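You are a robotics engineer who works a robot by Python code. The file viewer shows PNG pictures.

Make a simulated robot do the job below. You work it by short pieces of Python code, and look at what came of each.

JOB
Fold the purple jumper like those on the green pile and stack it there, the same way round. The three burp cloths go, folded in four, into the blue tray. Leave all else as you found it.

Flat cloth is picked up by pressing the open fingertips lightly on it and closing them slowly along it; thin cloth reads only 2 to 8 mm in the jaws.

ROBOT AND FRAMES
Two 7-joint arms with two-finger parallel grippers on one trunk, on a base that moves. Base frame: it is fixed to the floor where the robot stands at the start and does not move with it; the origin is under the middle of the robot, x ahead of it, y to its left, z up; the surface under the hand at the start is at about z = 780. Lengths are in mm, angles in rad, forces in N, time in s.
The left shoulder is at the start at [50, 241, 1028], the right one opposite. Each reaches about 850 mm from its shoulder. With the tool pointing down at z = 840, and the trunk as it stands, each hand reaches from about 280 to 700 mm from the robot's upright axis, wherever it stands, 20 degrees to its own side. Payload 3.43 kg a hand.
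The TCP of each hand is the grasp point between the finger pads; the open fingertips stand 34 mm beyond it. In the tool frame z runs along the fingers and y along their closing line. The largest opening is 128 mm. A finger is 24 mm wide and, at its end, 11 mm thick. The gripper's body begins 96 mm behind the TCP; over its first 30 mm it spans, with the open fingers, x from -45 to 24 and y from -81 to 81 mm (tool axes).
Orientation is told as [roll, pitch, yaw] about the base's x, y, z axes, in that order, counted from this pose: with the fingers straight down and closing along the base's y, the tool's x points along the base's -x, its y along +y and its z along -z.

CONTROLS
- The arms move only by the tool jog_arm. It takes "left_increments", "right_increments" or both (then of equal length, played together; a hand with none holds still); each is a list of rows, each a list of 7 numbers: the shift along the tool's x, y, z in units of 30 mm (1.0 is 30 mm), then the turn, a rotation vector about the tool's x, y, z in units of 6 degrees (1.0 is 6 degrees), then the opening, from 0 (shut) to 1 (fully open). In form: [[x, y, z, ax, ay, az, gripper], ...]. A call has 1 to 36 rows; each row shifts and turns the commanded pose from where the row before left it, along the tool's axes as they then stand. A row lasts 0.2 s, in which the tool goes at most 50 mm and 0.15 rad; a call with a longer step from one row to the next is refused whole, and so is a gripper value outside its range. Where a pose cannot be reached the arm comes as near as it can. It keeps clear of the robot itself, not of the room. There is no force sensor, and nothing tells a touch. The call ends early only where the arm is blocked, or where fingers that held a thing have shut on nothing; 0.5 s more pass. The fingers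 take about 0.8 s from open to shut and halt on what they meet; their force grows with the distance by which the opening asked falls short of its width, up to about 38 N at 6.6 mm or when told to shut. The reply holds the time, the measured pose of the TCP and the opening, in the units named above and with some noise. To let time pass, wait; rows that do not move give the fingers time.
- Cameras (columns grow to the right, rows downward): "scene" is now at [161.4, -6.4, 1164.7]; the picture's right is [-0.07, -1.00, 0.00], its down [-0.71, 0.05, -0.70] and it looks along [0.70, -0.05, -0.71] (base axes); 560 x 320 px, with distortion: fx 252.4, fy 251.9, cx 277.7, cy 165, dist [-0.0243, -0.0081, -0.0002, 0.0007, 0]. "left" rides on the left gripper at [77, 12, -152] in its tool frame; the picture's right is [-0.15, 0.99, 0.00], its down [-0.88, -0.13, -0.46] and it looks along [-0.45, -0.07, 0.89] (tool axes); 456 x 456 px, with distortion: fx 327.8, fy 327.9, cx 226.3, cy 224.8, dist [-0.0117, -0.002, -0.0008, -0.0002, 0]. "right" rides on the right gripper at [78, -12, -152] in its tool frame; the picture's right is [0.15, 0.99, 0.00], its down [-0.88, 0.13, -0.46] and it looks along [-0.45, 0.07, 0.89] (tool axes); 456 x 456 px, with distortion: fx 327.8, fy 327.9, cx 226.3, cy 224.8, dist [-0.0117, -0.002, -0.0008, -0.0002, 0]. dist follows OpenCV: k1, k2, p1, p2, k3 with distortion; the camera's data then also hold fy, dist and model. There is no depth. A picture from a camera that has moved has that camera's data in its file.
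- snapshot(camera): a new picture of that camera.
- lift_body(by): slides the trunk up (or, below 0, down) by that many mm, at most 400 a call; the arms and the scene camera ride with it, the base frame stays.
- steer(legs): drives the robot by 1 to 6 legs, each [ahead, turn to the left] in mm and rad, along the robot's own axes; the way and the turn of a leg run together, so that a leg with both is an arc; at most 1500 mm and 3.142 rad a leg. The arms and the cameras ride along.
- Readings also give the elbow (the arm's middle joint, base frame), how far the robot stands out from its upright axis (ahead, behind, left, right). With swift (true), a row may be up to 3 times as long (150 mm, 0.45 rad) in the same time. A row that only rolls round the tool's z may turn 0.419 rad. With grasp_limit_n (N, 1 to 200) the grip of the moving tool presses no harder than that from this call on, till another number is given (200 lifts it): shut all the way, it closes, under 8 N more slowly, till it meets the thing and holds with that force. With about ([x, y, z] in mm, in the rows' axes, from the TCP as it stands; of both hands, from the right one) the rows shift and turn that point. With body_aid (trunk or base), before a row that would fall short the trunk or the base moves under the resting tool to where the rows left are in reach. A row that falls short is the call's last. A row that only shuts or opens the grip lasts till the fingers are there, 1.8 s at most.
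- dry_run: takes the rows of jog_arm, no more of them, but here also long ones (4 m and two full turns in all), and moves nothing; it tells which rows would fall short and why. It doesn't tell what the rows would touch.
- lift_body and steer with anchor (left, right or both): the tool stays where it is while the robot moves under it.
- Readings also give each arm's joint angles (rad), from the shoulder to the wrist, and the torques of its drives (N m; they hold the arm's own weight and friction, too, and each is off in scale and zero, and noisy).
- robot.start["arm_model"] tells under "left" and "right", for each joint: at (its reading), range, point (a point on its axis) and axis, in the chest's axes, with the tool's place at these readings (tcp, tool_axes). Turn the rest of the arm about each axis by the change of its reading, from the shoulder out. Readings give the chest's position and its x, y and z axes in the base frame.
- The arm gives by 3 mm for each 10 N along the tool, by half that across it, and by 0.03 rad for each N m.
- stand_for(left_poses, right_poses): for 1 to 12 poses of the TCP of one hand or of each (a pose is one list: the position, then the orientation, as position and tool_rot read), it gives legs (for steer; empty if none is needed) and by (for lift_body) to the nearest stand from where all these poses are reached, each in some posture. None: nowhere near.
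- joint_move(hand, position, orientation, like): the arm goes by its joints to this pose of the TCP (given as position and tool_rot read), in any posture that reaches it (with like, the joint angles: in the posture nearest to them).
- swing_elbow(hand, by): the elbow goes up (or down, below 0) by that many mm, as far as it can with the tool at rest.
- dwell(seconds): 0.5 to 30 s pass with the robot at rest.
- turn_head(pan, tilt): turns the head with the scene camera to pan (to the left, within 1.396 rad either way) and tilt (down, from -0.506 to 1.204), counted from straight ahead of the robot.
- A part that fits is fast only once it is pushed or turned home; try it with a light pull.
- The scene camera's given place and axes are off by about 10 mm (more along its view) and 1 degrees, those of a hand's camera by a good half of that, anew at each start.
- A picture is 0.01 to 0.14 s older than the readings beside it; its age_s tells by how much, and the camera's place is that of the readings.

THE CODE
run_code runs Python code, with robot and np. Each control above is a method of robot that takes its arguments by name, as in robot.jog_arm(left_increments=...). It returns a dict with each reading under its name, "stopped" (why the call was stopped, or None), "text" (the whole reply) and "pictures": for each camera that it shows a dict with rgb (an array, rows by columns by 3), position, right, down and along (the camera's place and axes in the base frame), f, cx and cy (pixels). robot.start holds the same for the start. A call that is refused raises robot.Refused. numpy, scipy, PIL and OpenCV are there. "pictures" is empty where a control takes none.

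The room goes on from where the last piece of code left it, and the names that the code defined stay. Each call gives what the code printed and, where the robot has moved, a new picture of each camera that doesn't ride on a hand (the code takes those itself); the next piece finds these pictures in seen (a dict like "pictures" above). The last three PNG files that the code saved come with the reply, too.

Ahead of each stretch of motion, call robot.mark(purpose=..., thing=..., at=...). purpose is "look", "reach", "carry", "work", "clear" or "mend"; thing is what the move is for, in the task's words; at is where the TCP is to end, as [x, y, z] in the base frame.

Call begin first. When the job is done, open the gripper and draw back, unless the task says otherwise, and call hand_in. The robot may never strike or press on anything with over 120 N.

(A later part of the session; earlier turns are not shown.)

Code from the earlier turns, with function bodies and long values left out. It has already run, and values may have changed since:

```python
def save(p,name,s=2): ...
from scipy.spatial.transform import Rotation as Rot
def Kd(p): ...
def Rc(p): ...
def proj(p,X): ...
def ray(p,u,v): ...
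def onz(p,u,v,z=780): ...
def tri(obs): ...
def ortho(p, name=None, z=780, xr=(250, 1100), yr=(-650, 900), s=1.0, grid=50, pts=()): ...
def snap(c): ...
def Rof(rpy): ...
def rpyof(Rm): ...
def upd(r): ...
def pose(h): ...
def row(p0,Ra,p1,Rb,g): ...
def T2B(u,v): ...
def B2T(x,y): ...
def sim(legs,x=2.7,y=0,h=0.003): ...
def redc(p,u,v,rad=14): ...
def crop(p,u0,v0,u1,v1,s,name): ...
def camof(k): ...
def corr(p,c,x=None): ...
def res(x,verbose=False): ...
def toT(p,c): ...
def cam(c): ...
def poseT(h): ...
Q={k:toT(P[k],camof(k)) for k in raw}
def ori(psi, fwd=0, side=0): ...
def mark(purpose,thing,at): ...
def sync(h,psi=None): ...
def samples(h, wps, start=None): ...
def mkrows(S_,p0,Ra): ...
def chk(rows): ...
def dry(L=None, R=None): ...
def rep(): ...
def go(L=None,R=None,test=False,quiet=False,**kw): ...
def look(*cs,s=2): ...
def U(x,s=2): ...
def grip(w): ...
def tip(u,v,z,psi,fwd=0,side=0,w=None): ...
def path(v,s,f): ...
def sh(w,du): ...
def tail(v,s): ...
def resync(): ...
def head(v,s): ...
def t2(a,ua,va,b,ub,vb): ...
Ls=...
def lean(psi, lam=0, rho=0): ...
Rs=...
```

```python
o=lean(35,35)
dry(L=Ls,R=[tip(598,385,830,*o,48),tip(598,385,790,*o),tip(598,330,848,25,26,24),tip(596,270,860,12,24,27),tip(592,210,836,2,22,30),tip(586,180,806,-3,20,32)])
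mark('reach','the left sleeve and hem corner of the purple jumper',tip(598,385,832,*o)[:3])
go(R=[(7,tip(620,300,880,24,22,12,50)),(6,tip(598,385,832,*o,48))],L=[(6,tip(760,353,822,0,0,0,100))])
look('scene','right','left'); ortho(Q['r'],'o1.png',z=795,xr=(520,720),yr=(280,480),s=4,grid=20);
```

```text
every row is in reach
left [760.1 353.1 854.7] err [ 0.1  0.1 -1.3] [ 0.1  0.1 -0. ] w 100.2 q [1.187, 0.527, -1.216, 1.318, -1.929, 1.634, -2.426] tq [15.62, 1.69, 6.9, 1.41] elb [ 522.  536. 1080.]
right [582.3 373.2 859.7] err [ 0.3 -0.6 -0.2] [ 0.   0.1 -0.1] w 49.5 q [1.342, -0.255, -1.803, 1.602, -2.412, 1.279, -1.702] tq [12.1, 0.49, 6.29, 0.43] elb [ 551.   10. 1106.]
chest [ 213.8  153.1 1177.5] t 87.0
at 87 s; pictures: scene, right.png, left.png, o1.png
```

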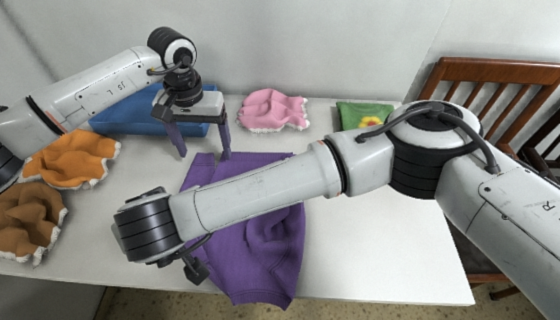

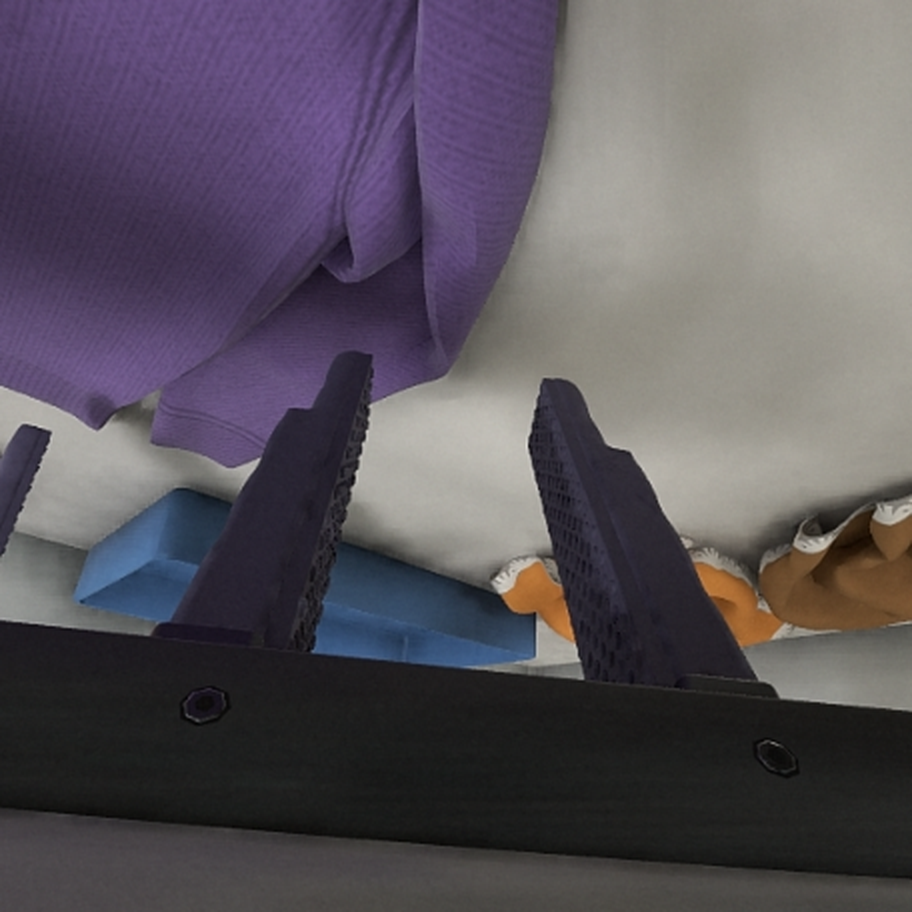

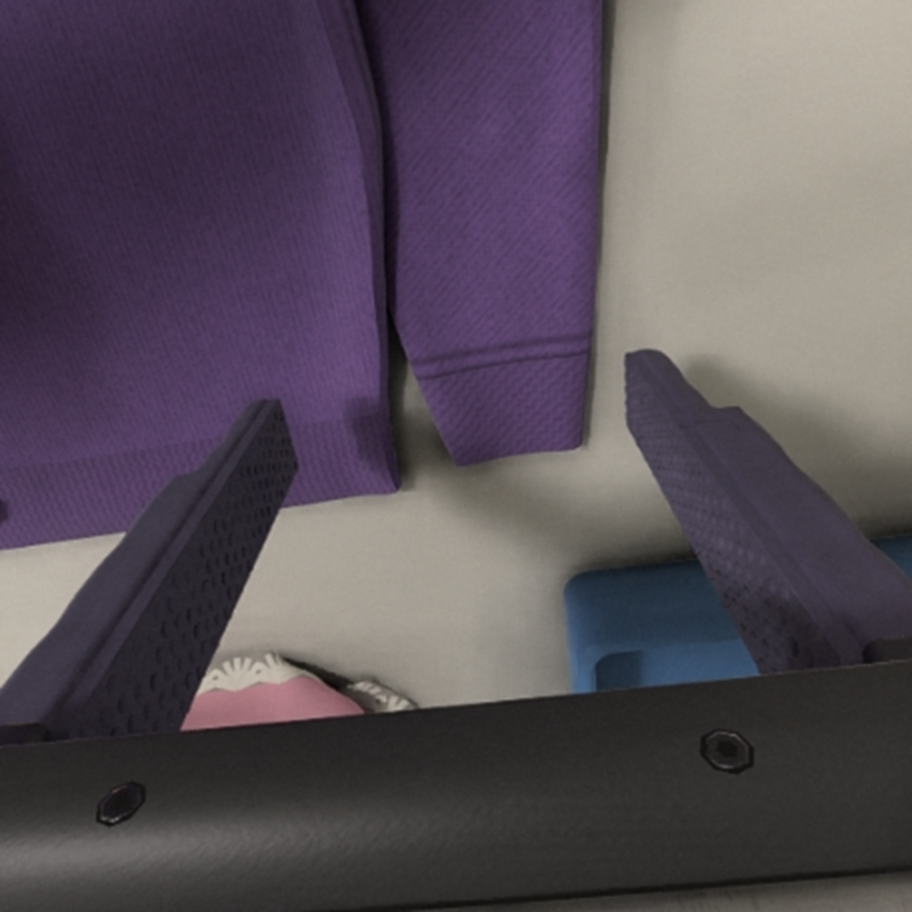

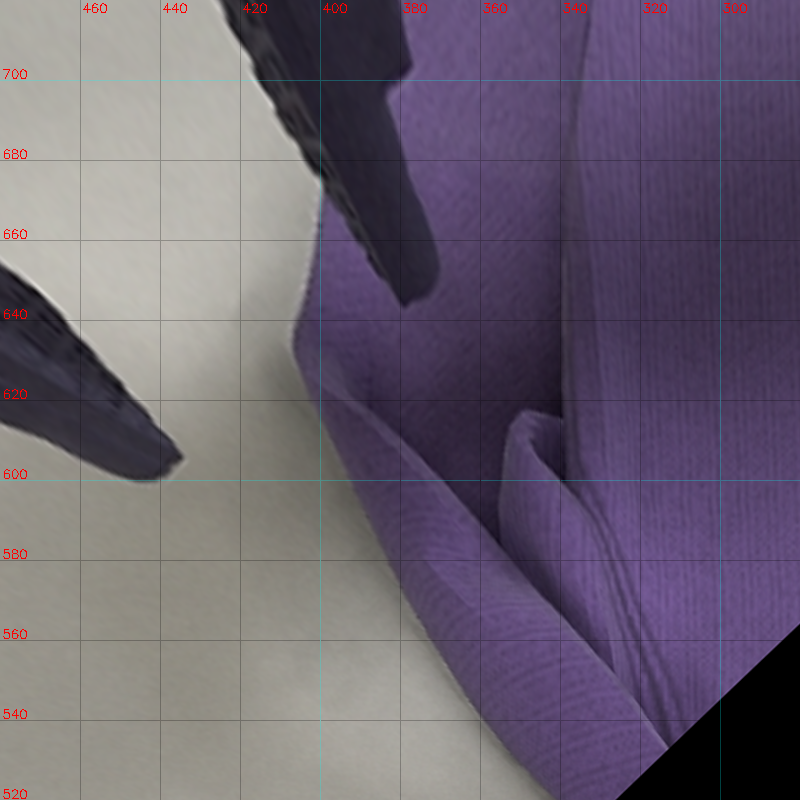

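```python
go(R=[(5,tip(607,387,790.5,*o,48))],L=[(5,tip(754,353,781.5,0,0,0,100))],quiet=True)
go(R=[(9,tip(609,383,790.5,*o,0))],L=[(9,tip(754,316,781.5,0,0,0,0)),(1,tip(754,315.5,782,0,0,0,0))])
mark('work','fold in the left side of the purple jumper',tip(588,182,805,-3,20,32)[:3])
go(R=[(3,tip(606,368,816,36,27,22))],L=[(3,tip(755,309,800,0,3,3))])
look('scene','right','left')
```

```text
left [754.6 315.6 816.4] err [0.6 0.1 0.4] [-0.3 -0.   0.2] w 6.2 q [1.138, 0.447, -1.258, 1.278, -1.97, 1.559, -2.37] tq [13.91, 1.69, 5.62, 1.0] elb [ 527.  512. 1062.]
right [593.5 371.6 817.8] err [ 0.5 -0.2 -0.6] [ 0.1  0.  -0.1] w 3.5 q [1.283, -0.257, -1.881, 1.518, -2.471, 1.189, -1.696] tq [11.79, -0.54, 5.94, 0.68] elb [ 546.   10. 1088.]
chest [ 213.5  153.1 1177.5] t 91.3
left [753.2 307.4 832.8] err [-0.1  0.2 -1.1] [-0.2  0.1 -0. ] w 6.2 q [1.168, 0.438, -1.285, 1.353, -2.019, 1.597, -2.292] tq [16.16, 1.51, 6.53, 1.16] elb [ 530.  510. 1069.]
right [591.1 357.1 844.4] err [0.5 0.4 0.3] [ 0.2 -0.2 -0. ] w 3.5 q [1.319, -0.192, -1.822, 1.628, -2.438, 1.237, -1.637] tq [12.04, -0.54, 6.29, 0.31] elb [ 555.   -9. 1098.]
chest [ 213.9  153.3 1177.4] t 92.4
at 93 s; pictures: scene, scene.png, right.png, left.png
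```

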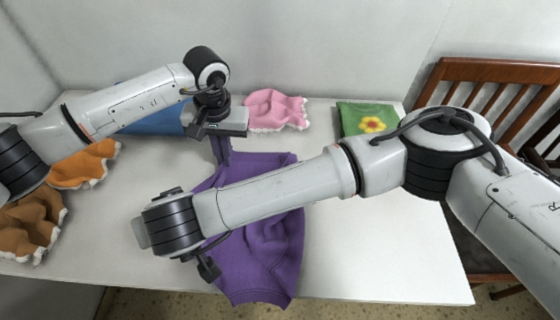

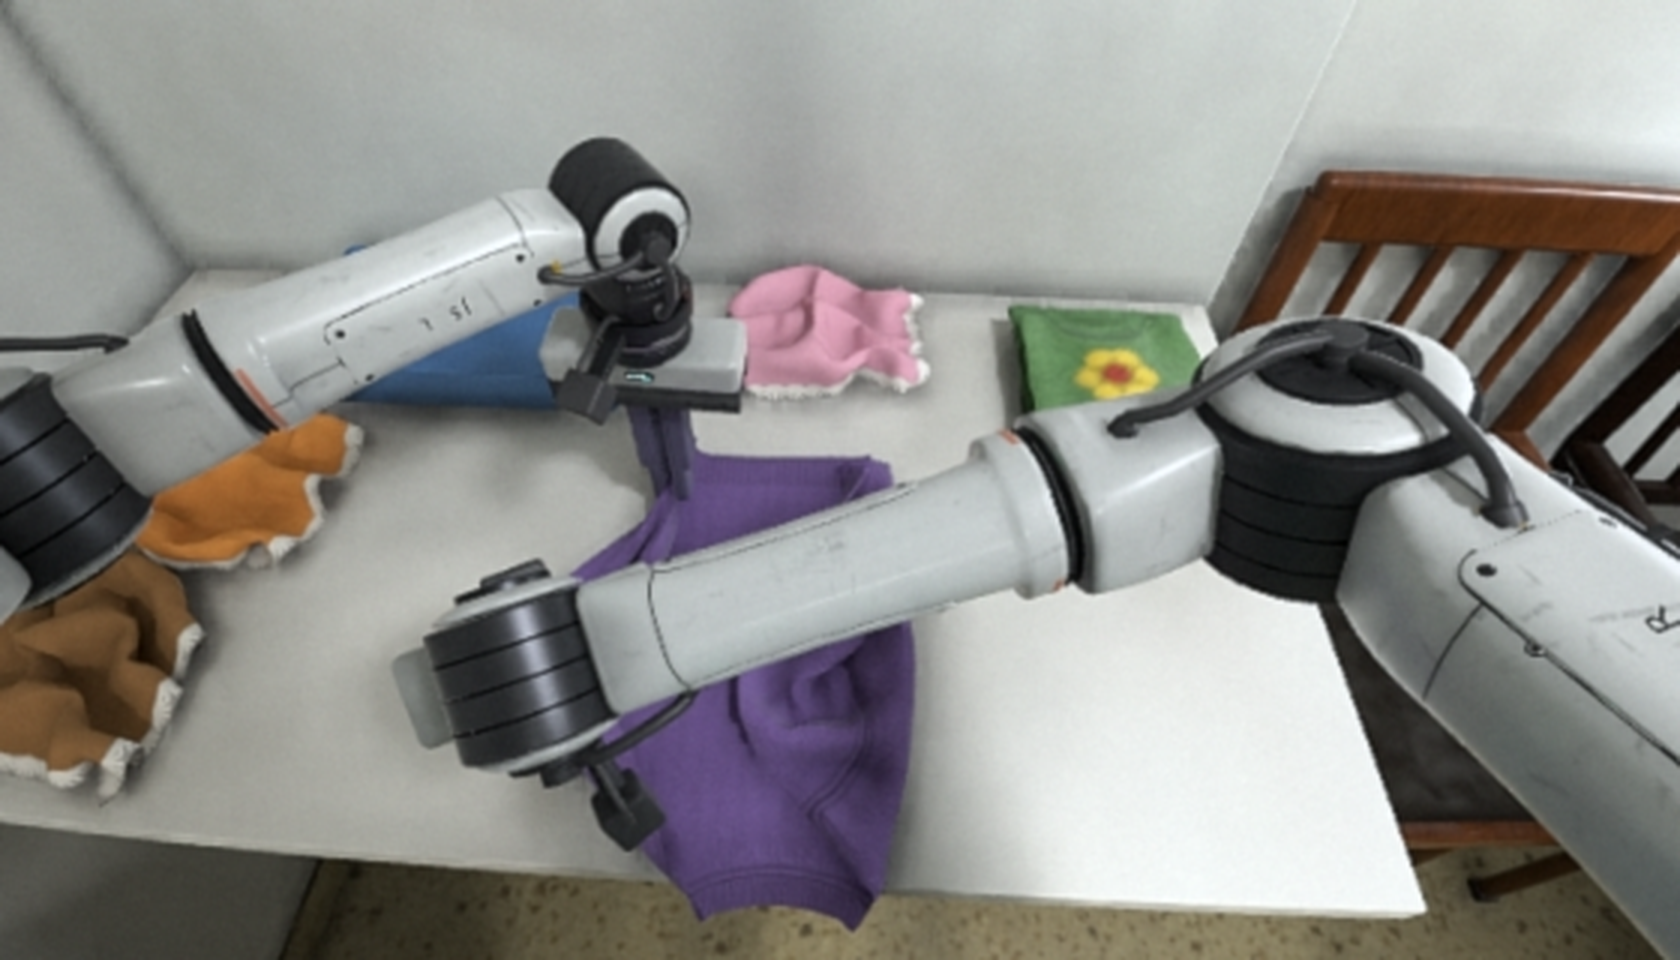

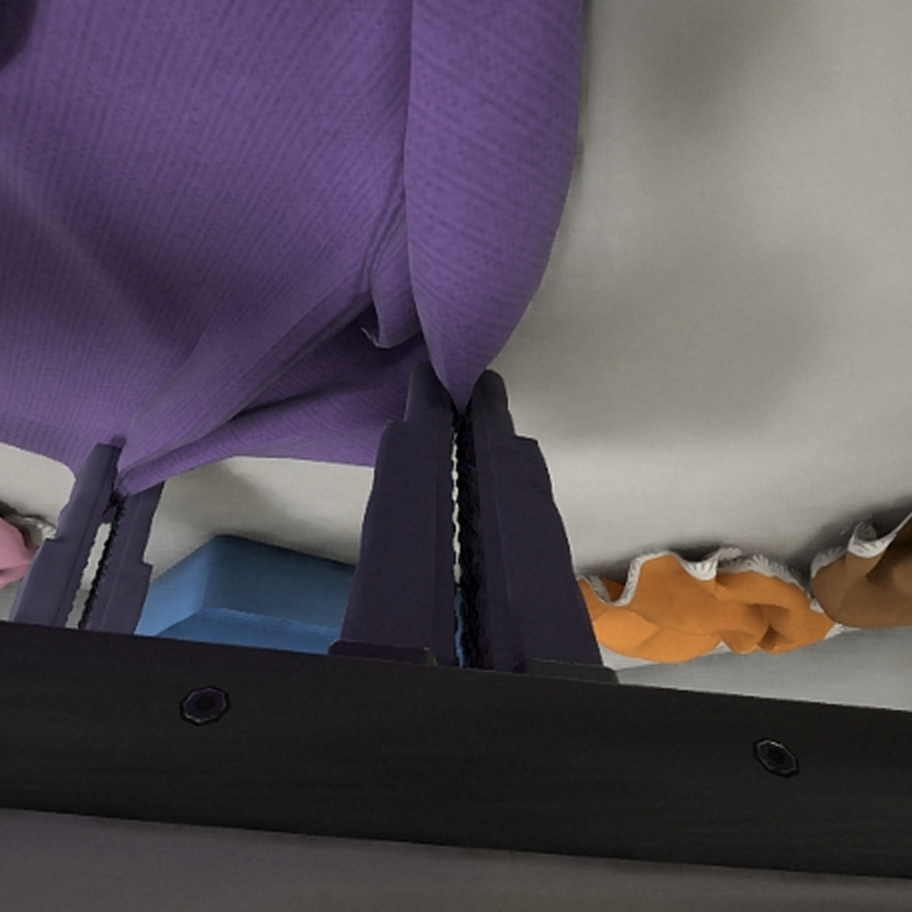

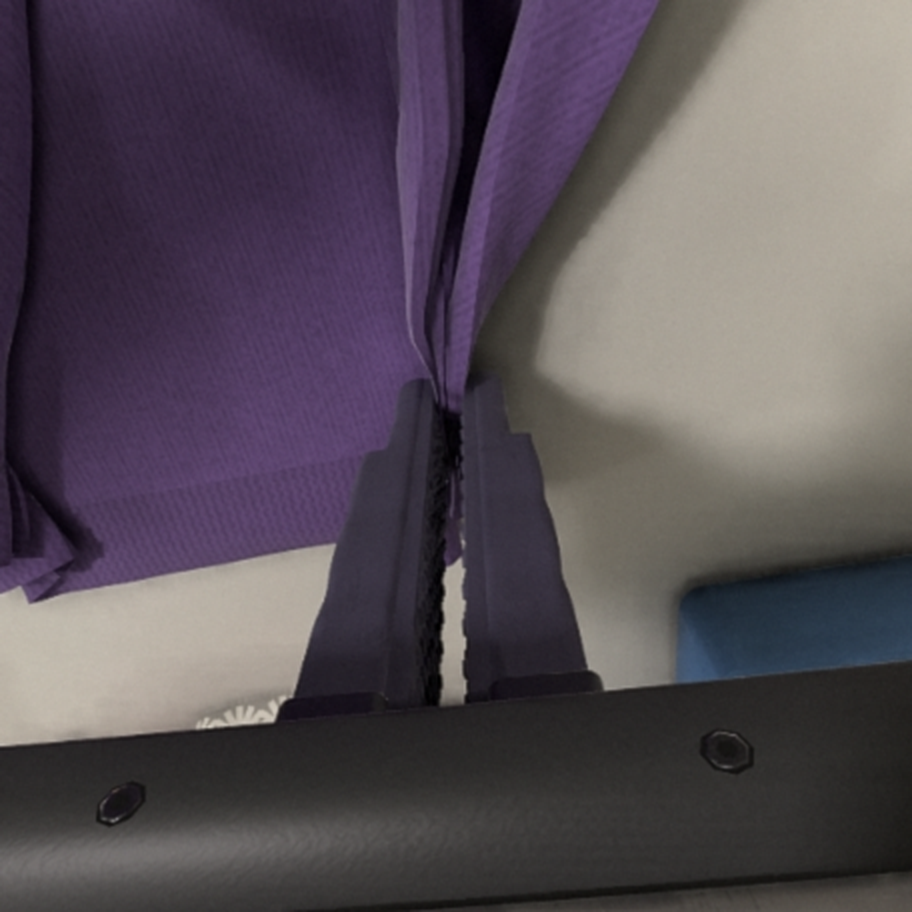

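```python
go(R=[(3,tip(602,332,846,26,26,24)),(4,tip(598,270,860,12,24,27)),(4,tip(596,215,838,2,22,30)),(4,tip(595,190,814,-3,20,32))],
   L=[(3,tip(756,298,812,0,5,7)),(4,tip(756,280,819,0,8,14)),(4,tip(755,263,812,0,11,20)),(4,tip(754,256,802,0,13,24))])
look('scene','left'); ortho(Q['s'],'o1.png',z=790,xr=(400,870),yr=(-100,500),s=2.2);
```

```text
left [745.7 242.1 830.8] err [-0.7 -0.4 -1.5] [-0.1  0.2 -0.1] w 6.2 q [1.216, 0.122, -1.504, 1.276, -2.295, 1.768, -2.063] tq [16.34, 0.99, 5.86, 0.57] elb [ 554.  414. 1072.]
right [584.4 172.9 840. ] err [ 1.  -0.2 -1.1] [ 0.2 -0.2 -0. ] w 3.5 q [1.091, 0.597, -1.656, 2.187, -2.55, 1.021, -1.223] tq [10.07, 2.58, 4.62, 3.18] elb [ 502. -245. 1053.]
chest [ 213.9  153.1 1178.2] t 96.0
at 96 s; pictures: scene, scene.png, left.png, o1.png
```

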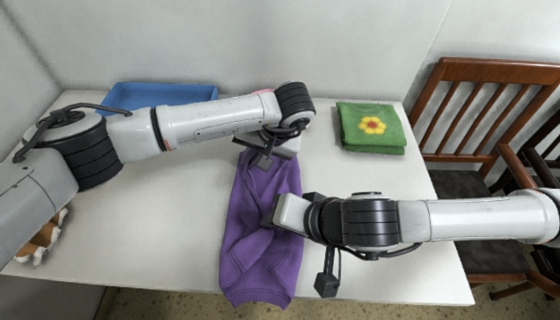

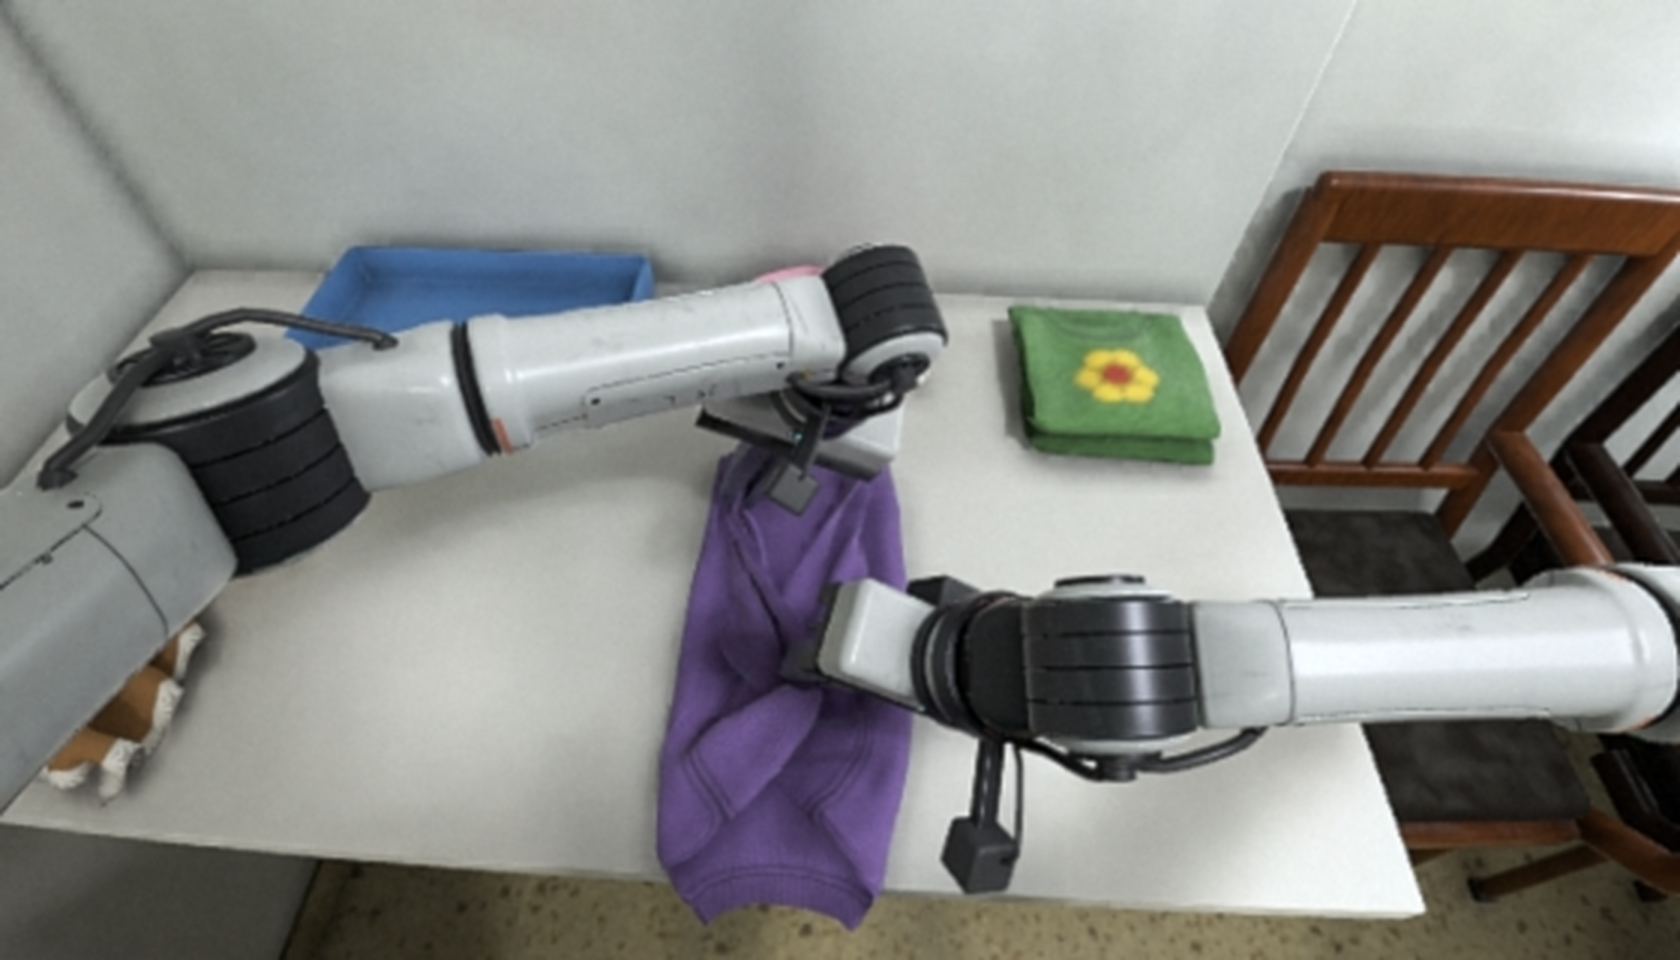

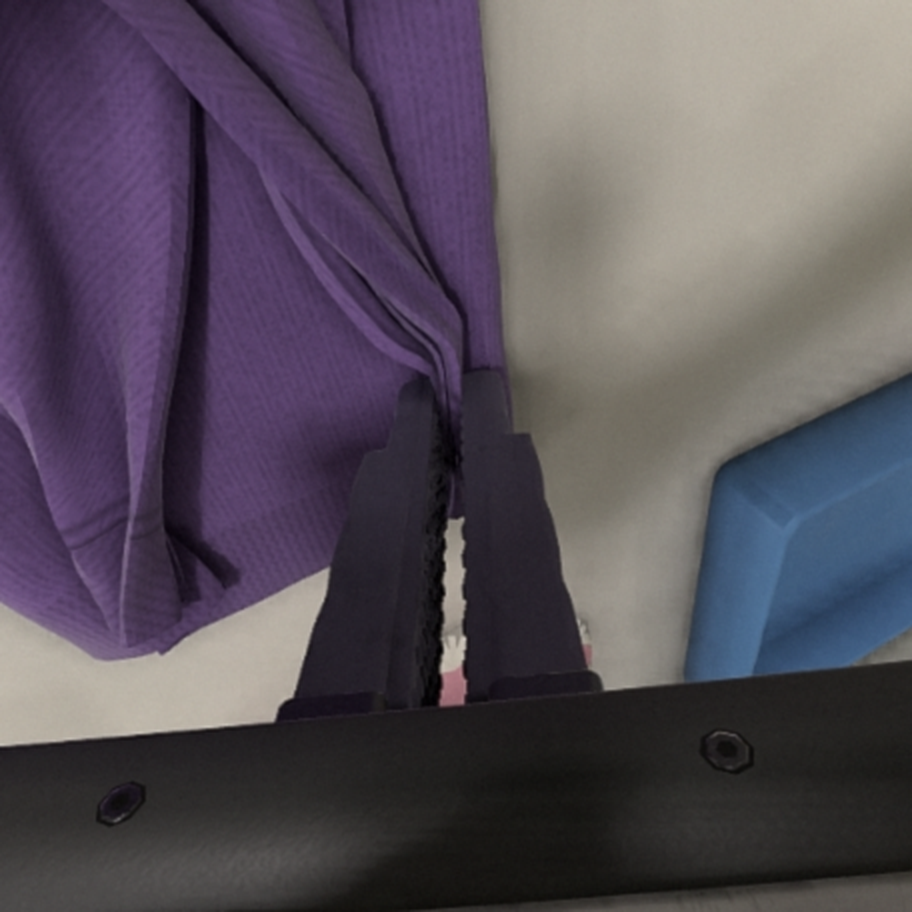

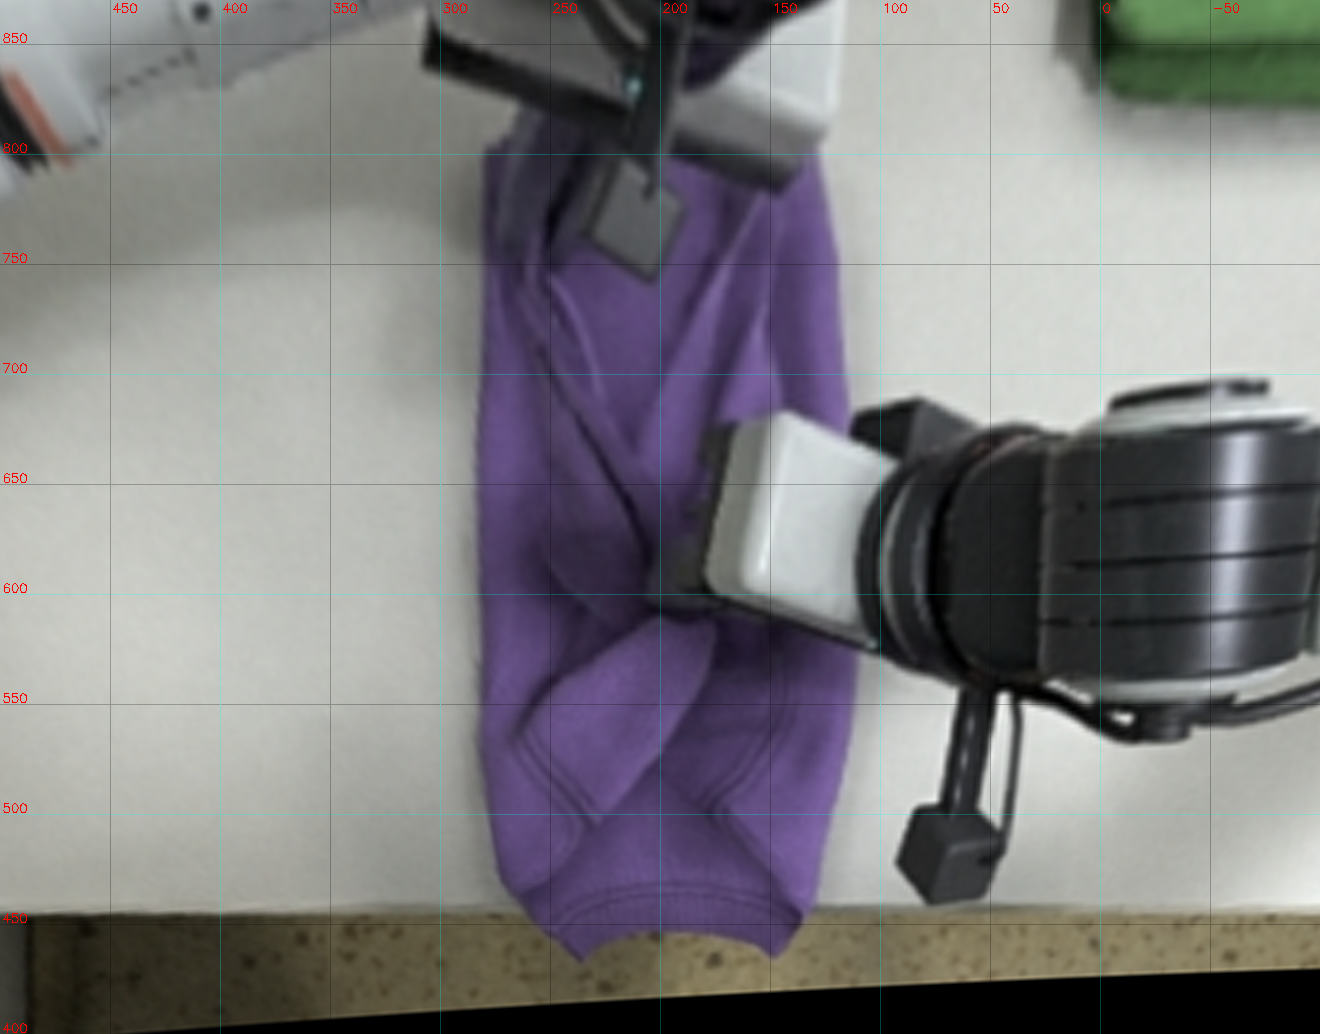

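```python
mark('clear','the left side of the purple jumper',tip(590,150,850,0,17,28)[:3])
go(R=[(3,tip(595,186,819,-3,20,32,26)),(4,tip(592,152,856,-2,17,28,38))],
   L=[(3,tip(754,250,806,0,13,24,28)),(4,tip(749,226,840,0,12,18,36))],quiet=True)
mark('reach','the shoulders of the purple jumper',tip(487,266,828,0,-8,-13)[:3])
go(R=[(13,tip(487,132,828,0,-8,13,38))],L=[(6,tip(650,275,870,0,3,-3,38)),(8,tip(487,268,828,0,-8,-13,38))])
look('scene','right','left'); ortho(Q['s'],'o1.png',z=790,xr=(400,870),yr=(-100,500),s=2.2);
```

```text
left [492.6 275.4 860.2] err [ 0.9 -0.1 -0.6] [ 0.1 -0.1  0.1] w 38.2 q [0.859, 0.826, -1.159, 2.304, -1.827, 1.58, -1.806] tq [9.14, 2.86, 5.22, 1.66] elb [ 436.  610. 1038.]
right [492.2 124.8 860.6] err [ 0.5  0.3 -0.2] [ 0.  -0.1 -0.2] w 37.2 q [1.307, 0.536, -1.637, 2.18, -1.751, 1.3, -1.513] tq [11.48, 2.53, 5.47, 0.91] elb [ 532. -228. 1105.]
chest [ 213.9  153.1 1178.1] t 102.0
at 102 s; pictures: scene, right.png, left.png, o1.png
```

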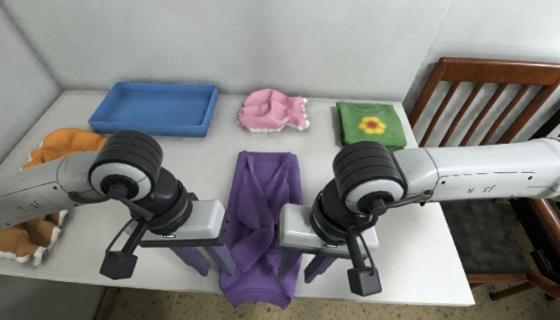

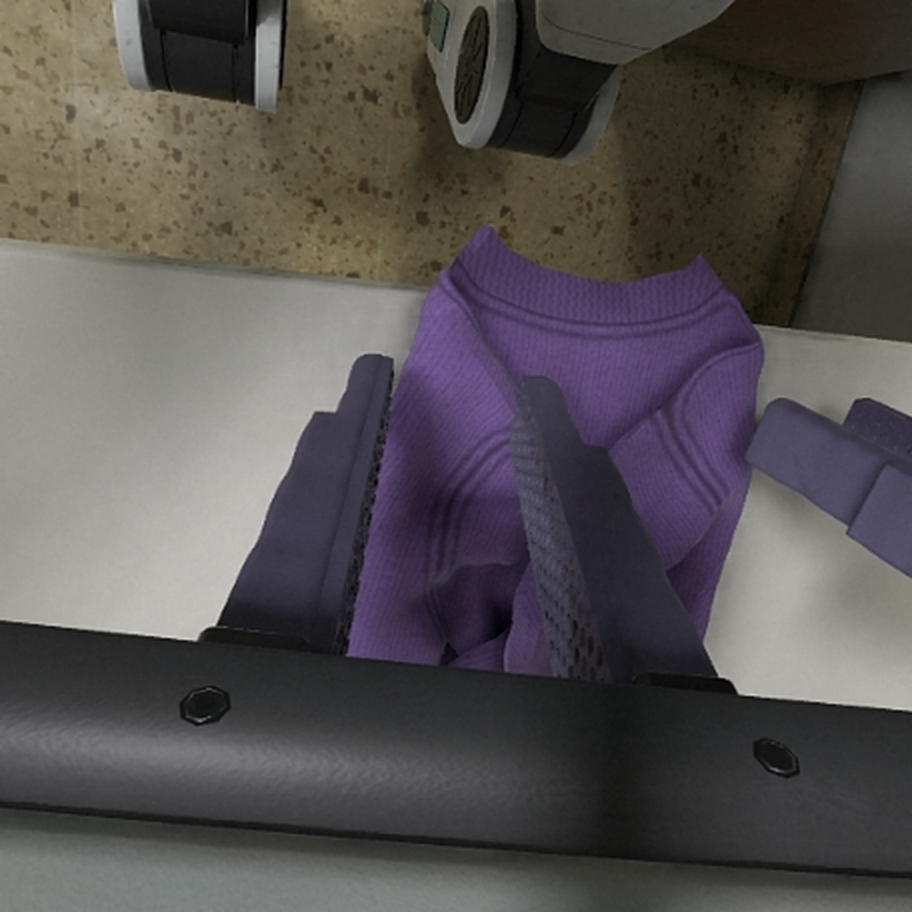

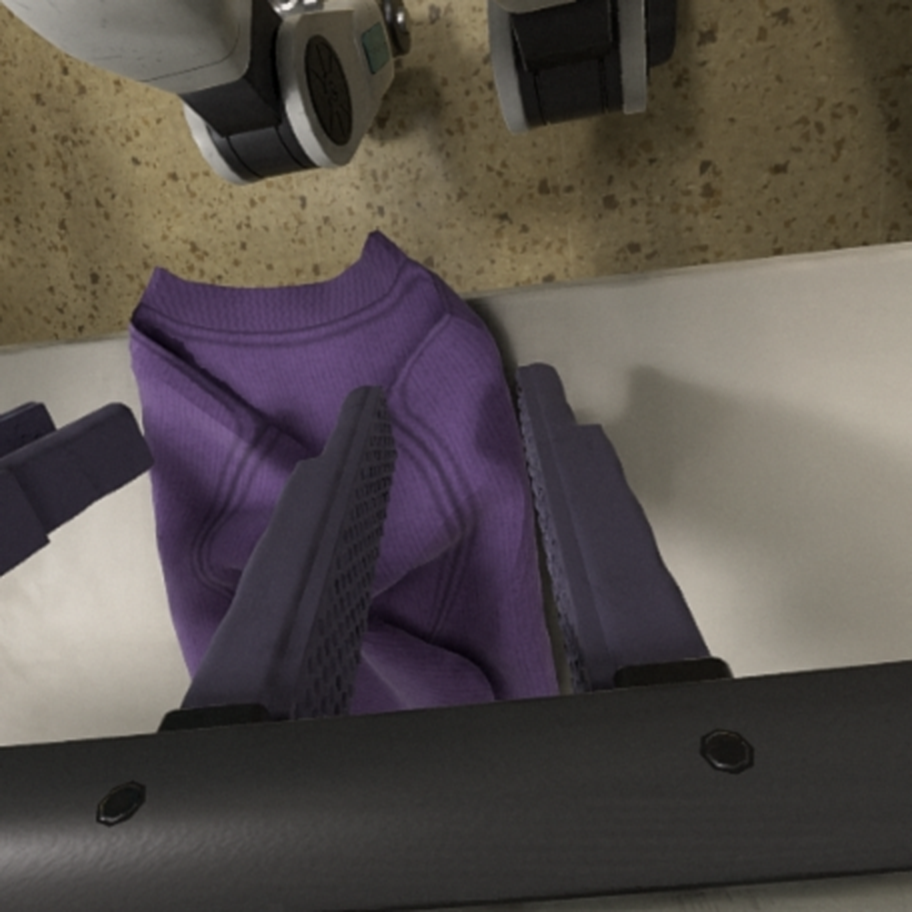

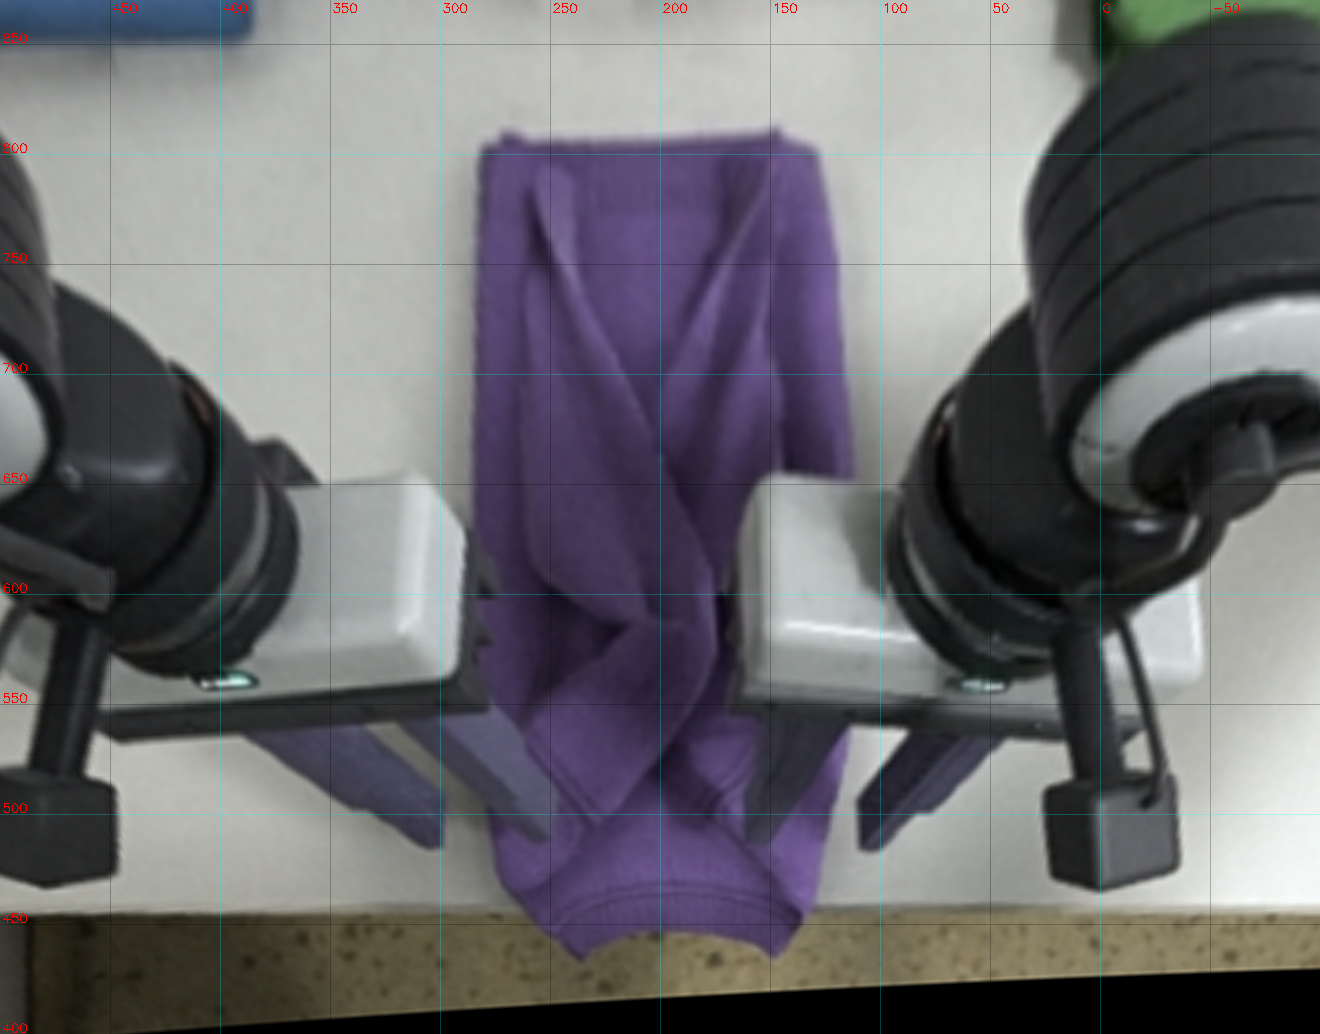

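```python
def hf(s,c=200):
    # s=+1 left, -1 right
    return [(3,tip(490,c+s*57,808,s*8,-4,-s*22)),(4,tip(512,c+s*56,850,s*35,-5,-s*33)),(5,tip(565,c+s*56,890,s*70,-3,-s*38)),(6,tip(640,c+s*56,900,s*112,0,-s*38)),(5,tip(712,c+s*56,866,s*150,0,-s*33)),(5,tip(758,c+s*57,815,s*180,0,-s*26))]
gl=[tip(487,263,788.5,0,-3,-12,38),tip(487,258,785.5,0,-3,-16,0)]; gr=[tip(487,137,788.5,0,-3,12,38),tip(487,142,785.5,0,-3,16,0)]
go(L=[(3,gl[0]),(2,gl[1])]+hf(1),R=[(3,gr[0]),(2,gr[1])]+hf(-1),test=True)
```

```text
rows 33 {'left': (np.float64(18.4), np.float64(0.14)), 'right': (np.float64(18.4), np.float64(0.14))}
every row is in reach
at 102 s; pictures: scene
```

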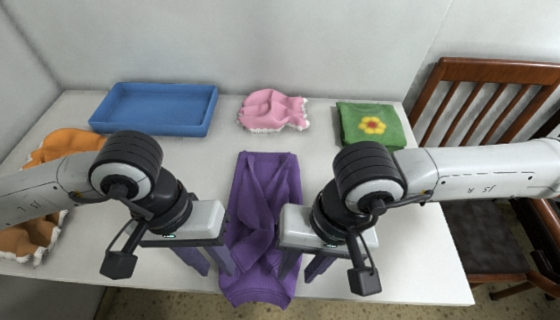

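```python
go(L=[(4,gl[0])],R=[(4,gr[0])])
go(L=[(6,gl[1])],R=[(6,gr[1])])
mark('work','fold the purple jumper in half',hf(1)[-1][1][:3])
go(L=hf(1)[:1],R=hf(-1)[:1])
look('scene','right','left')
```

```text
left [489.5 269.8 820.5] err [ 0.7 -0.2 -1.2] [-0.2  0.  -0.2] w 38.2 q [0.777, 0.819, -1.244, 2.316, -2.051, 1.506, -1.784] tq [8.34, 3.93, 5.67, 2.32] elb [ 425.  609. 1022.]
right [489.5 130.6 821. ] err [ 0.7  0.7 -0.7] [-0.1  0.3 -0.1] w 37.2 q [1.241, 0.49, -1.724, 2.176, -1.963, 1.276, -1.417] tq [11.22, 1.8, 5.29, 1.86] elb [ 532. -216. 1084.]
chest [ 213.9  153.1 1178.2] t 103.3
left [489.5 266.6 818. ] err [ 0.7 -0.7 -0.1] [ 0.1 -0.2  0.2] w 3.5 q [0.742, 0.862, -1.229, 2.321, -2.051, 1.421, -1.819] tq [7.0, 3.89, 4.49, 2.5] elb [ 413.  618. 1023.]
right [489.5 132.6 819. ] err [ 0.7 -0.   0.9] [-0.2  0.3 -0.1] w 4.2 q [1.215, 0.541, -1.719, 2.194, -1.991, 1.208, -1.452] tq [10.25, 2.26, 4.56, 1.42] elb [ 523. -230. 1079.]
chest [ 213.8  153.  1178.2] t 105.0
left [493.3 269.7 838. ] err [ 0.9 -0.  -1.4] [ 0.1 -0.1  0. ] w 3.5 q [0.721, 0.948, -1.141, 2.332, -1.918, 1.332, -1.782] tq [7.24, 5.02, 5.68, 2.35] elb [ 397.  636. 1037.]
right [492.7 130.9 839.6] err [0.4 0.6 0.2] [ 0.2 -0.1 -0. ] w 4.0 q [1.196, 0.646, -1.656, 2.243, -1.946, 1.129, -1.405] tq [10.5, 3.0, 5.23, 1.8] elb [ 506. -258. 1082.]
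chest [ 213.9  153.1 1178.1] t 106.1
at 106 s; pictures: scene, scene.png, right.png, left.png
```

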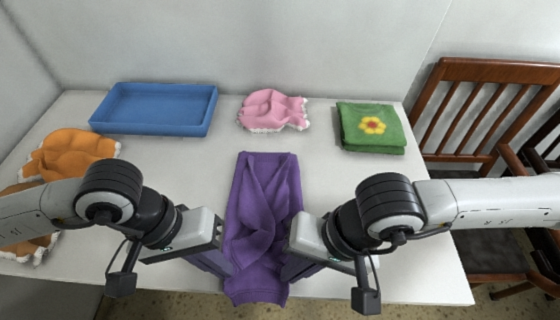

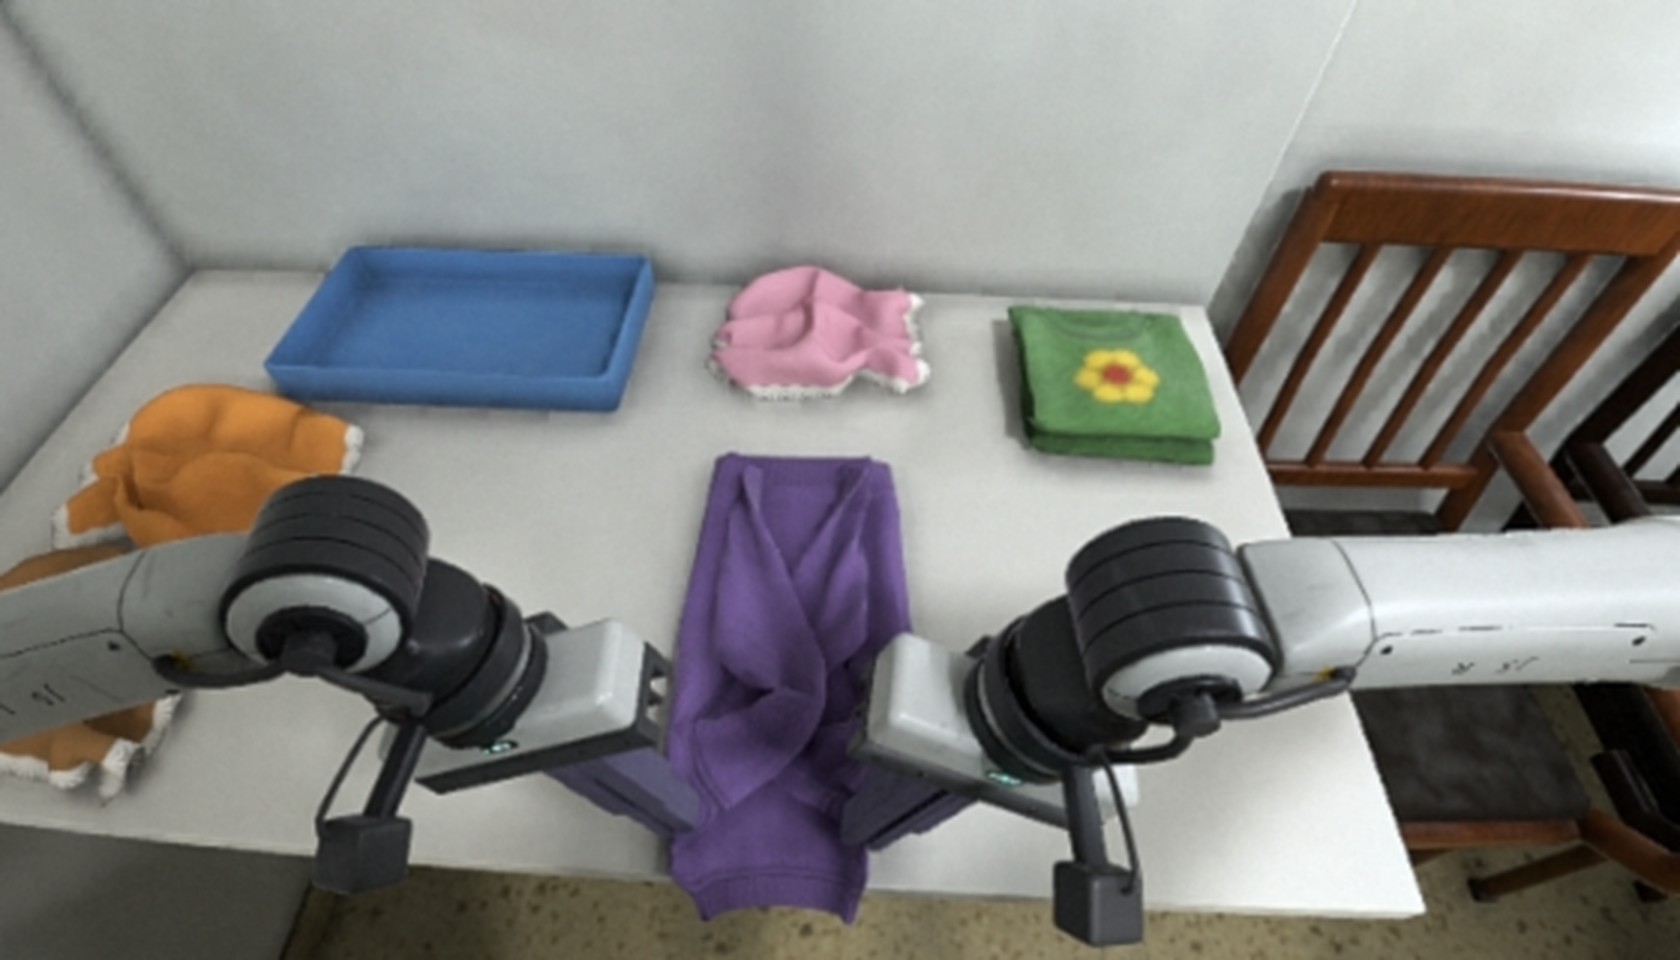

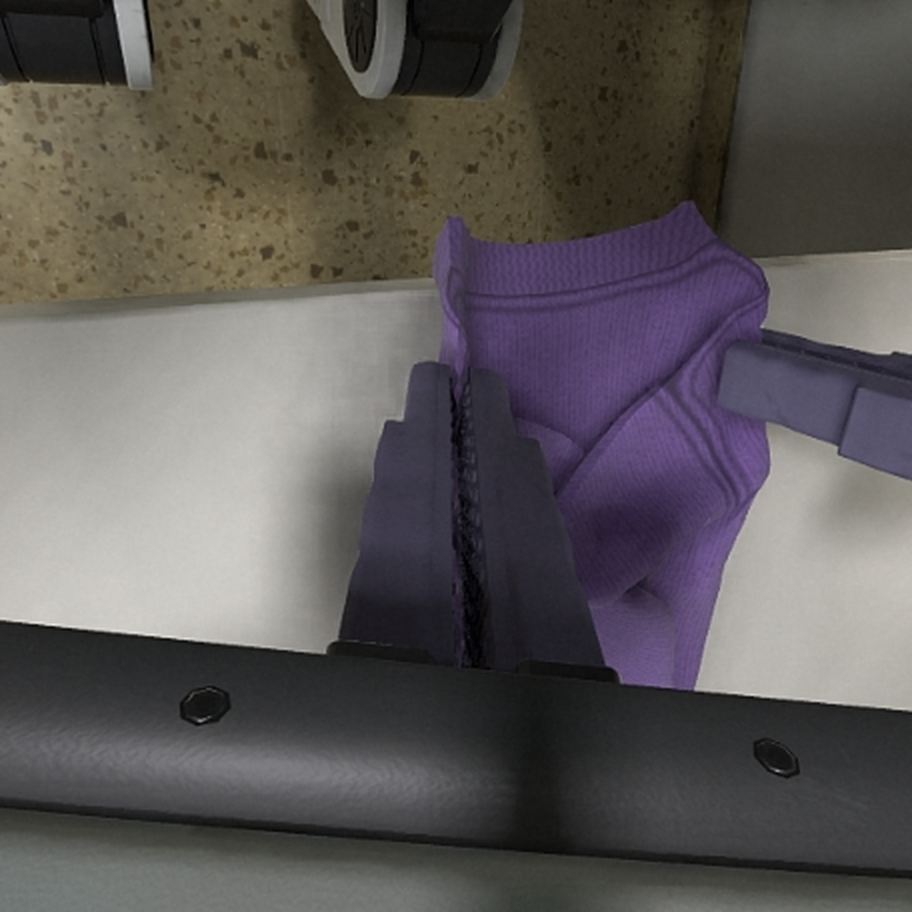

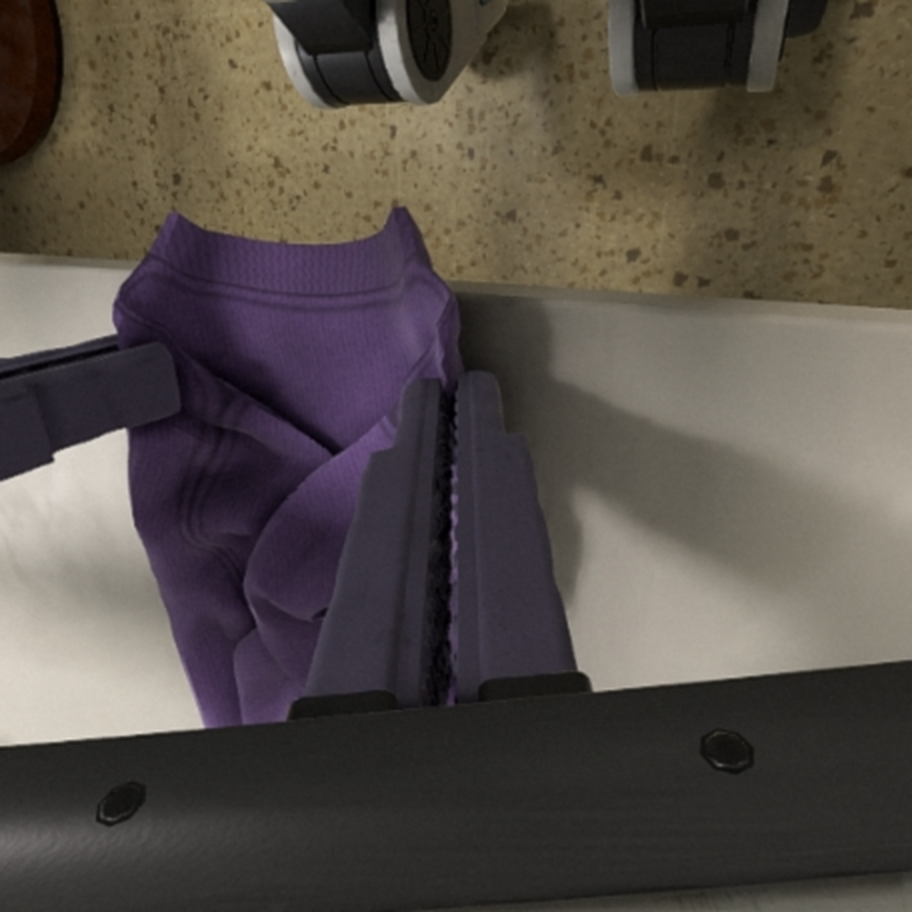

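```python
go(L=hf(1)[1:5]+[(5,tip(742,257,835,180,0,-28))],R=hf(-1)[1:5]+[(5,tip(742,143,835,-180,0,28))])
look('scene','right','left')
```

```text
left [742.6 272.7 864. ] err [ 0.6 -0.3 -1. ] [0.2 0.  0. ] w 3.5 q [1.038, 0.595, -1.061, 1.407, -1.649, 1.37, 0.651] tq [15.1, 2.16, 6.24, 1.47] elb [ 497.  555. 1051.]
right [742.7 127.5 864.5] err [ 0.7  0.4 -0.5] [0.1 0.  0.1] w 4.0 q [1.299, 0.457, -1.482, 1.354, -1.47, 1.115, 0.808] tq [16.04, 2.61, 6.33, 0.74] elb [ 543. -205. 1102.]
chest [ 213.9  153.  1177.9] t 111.7
at 112 s; pictures: scene, scene.png, right.png, left.png
```

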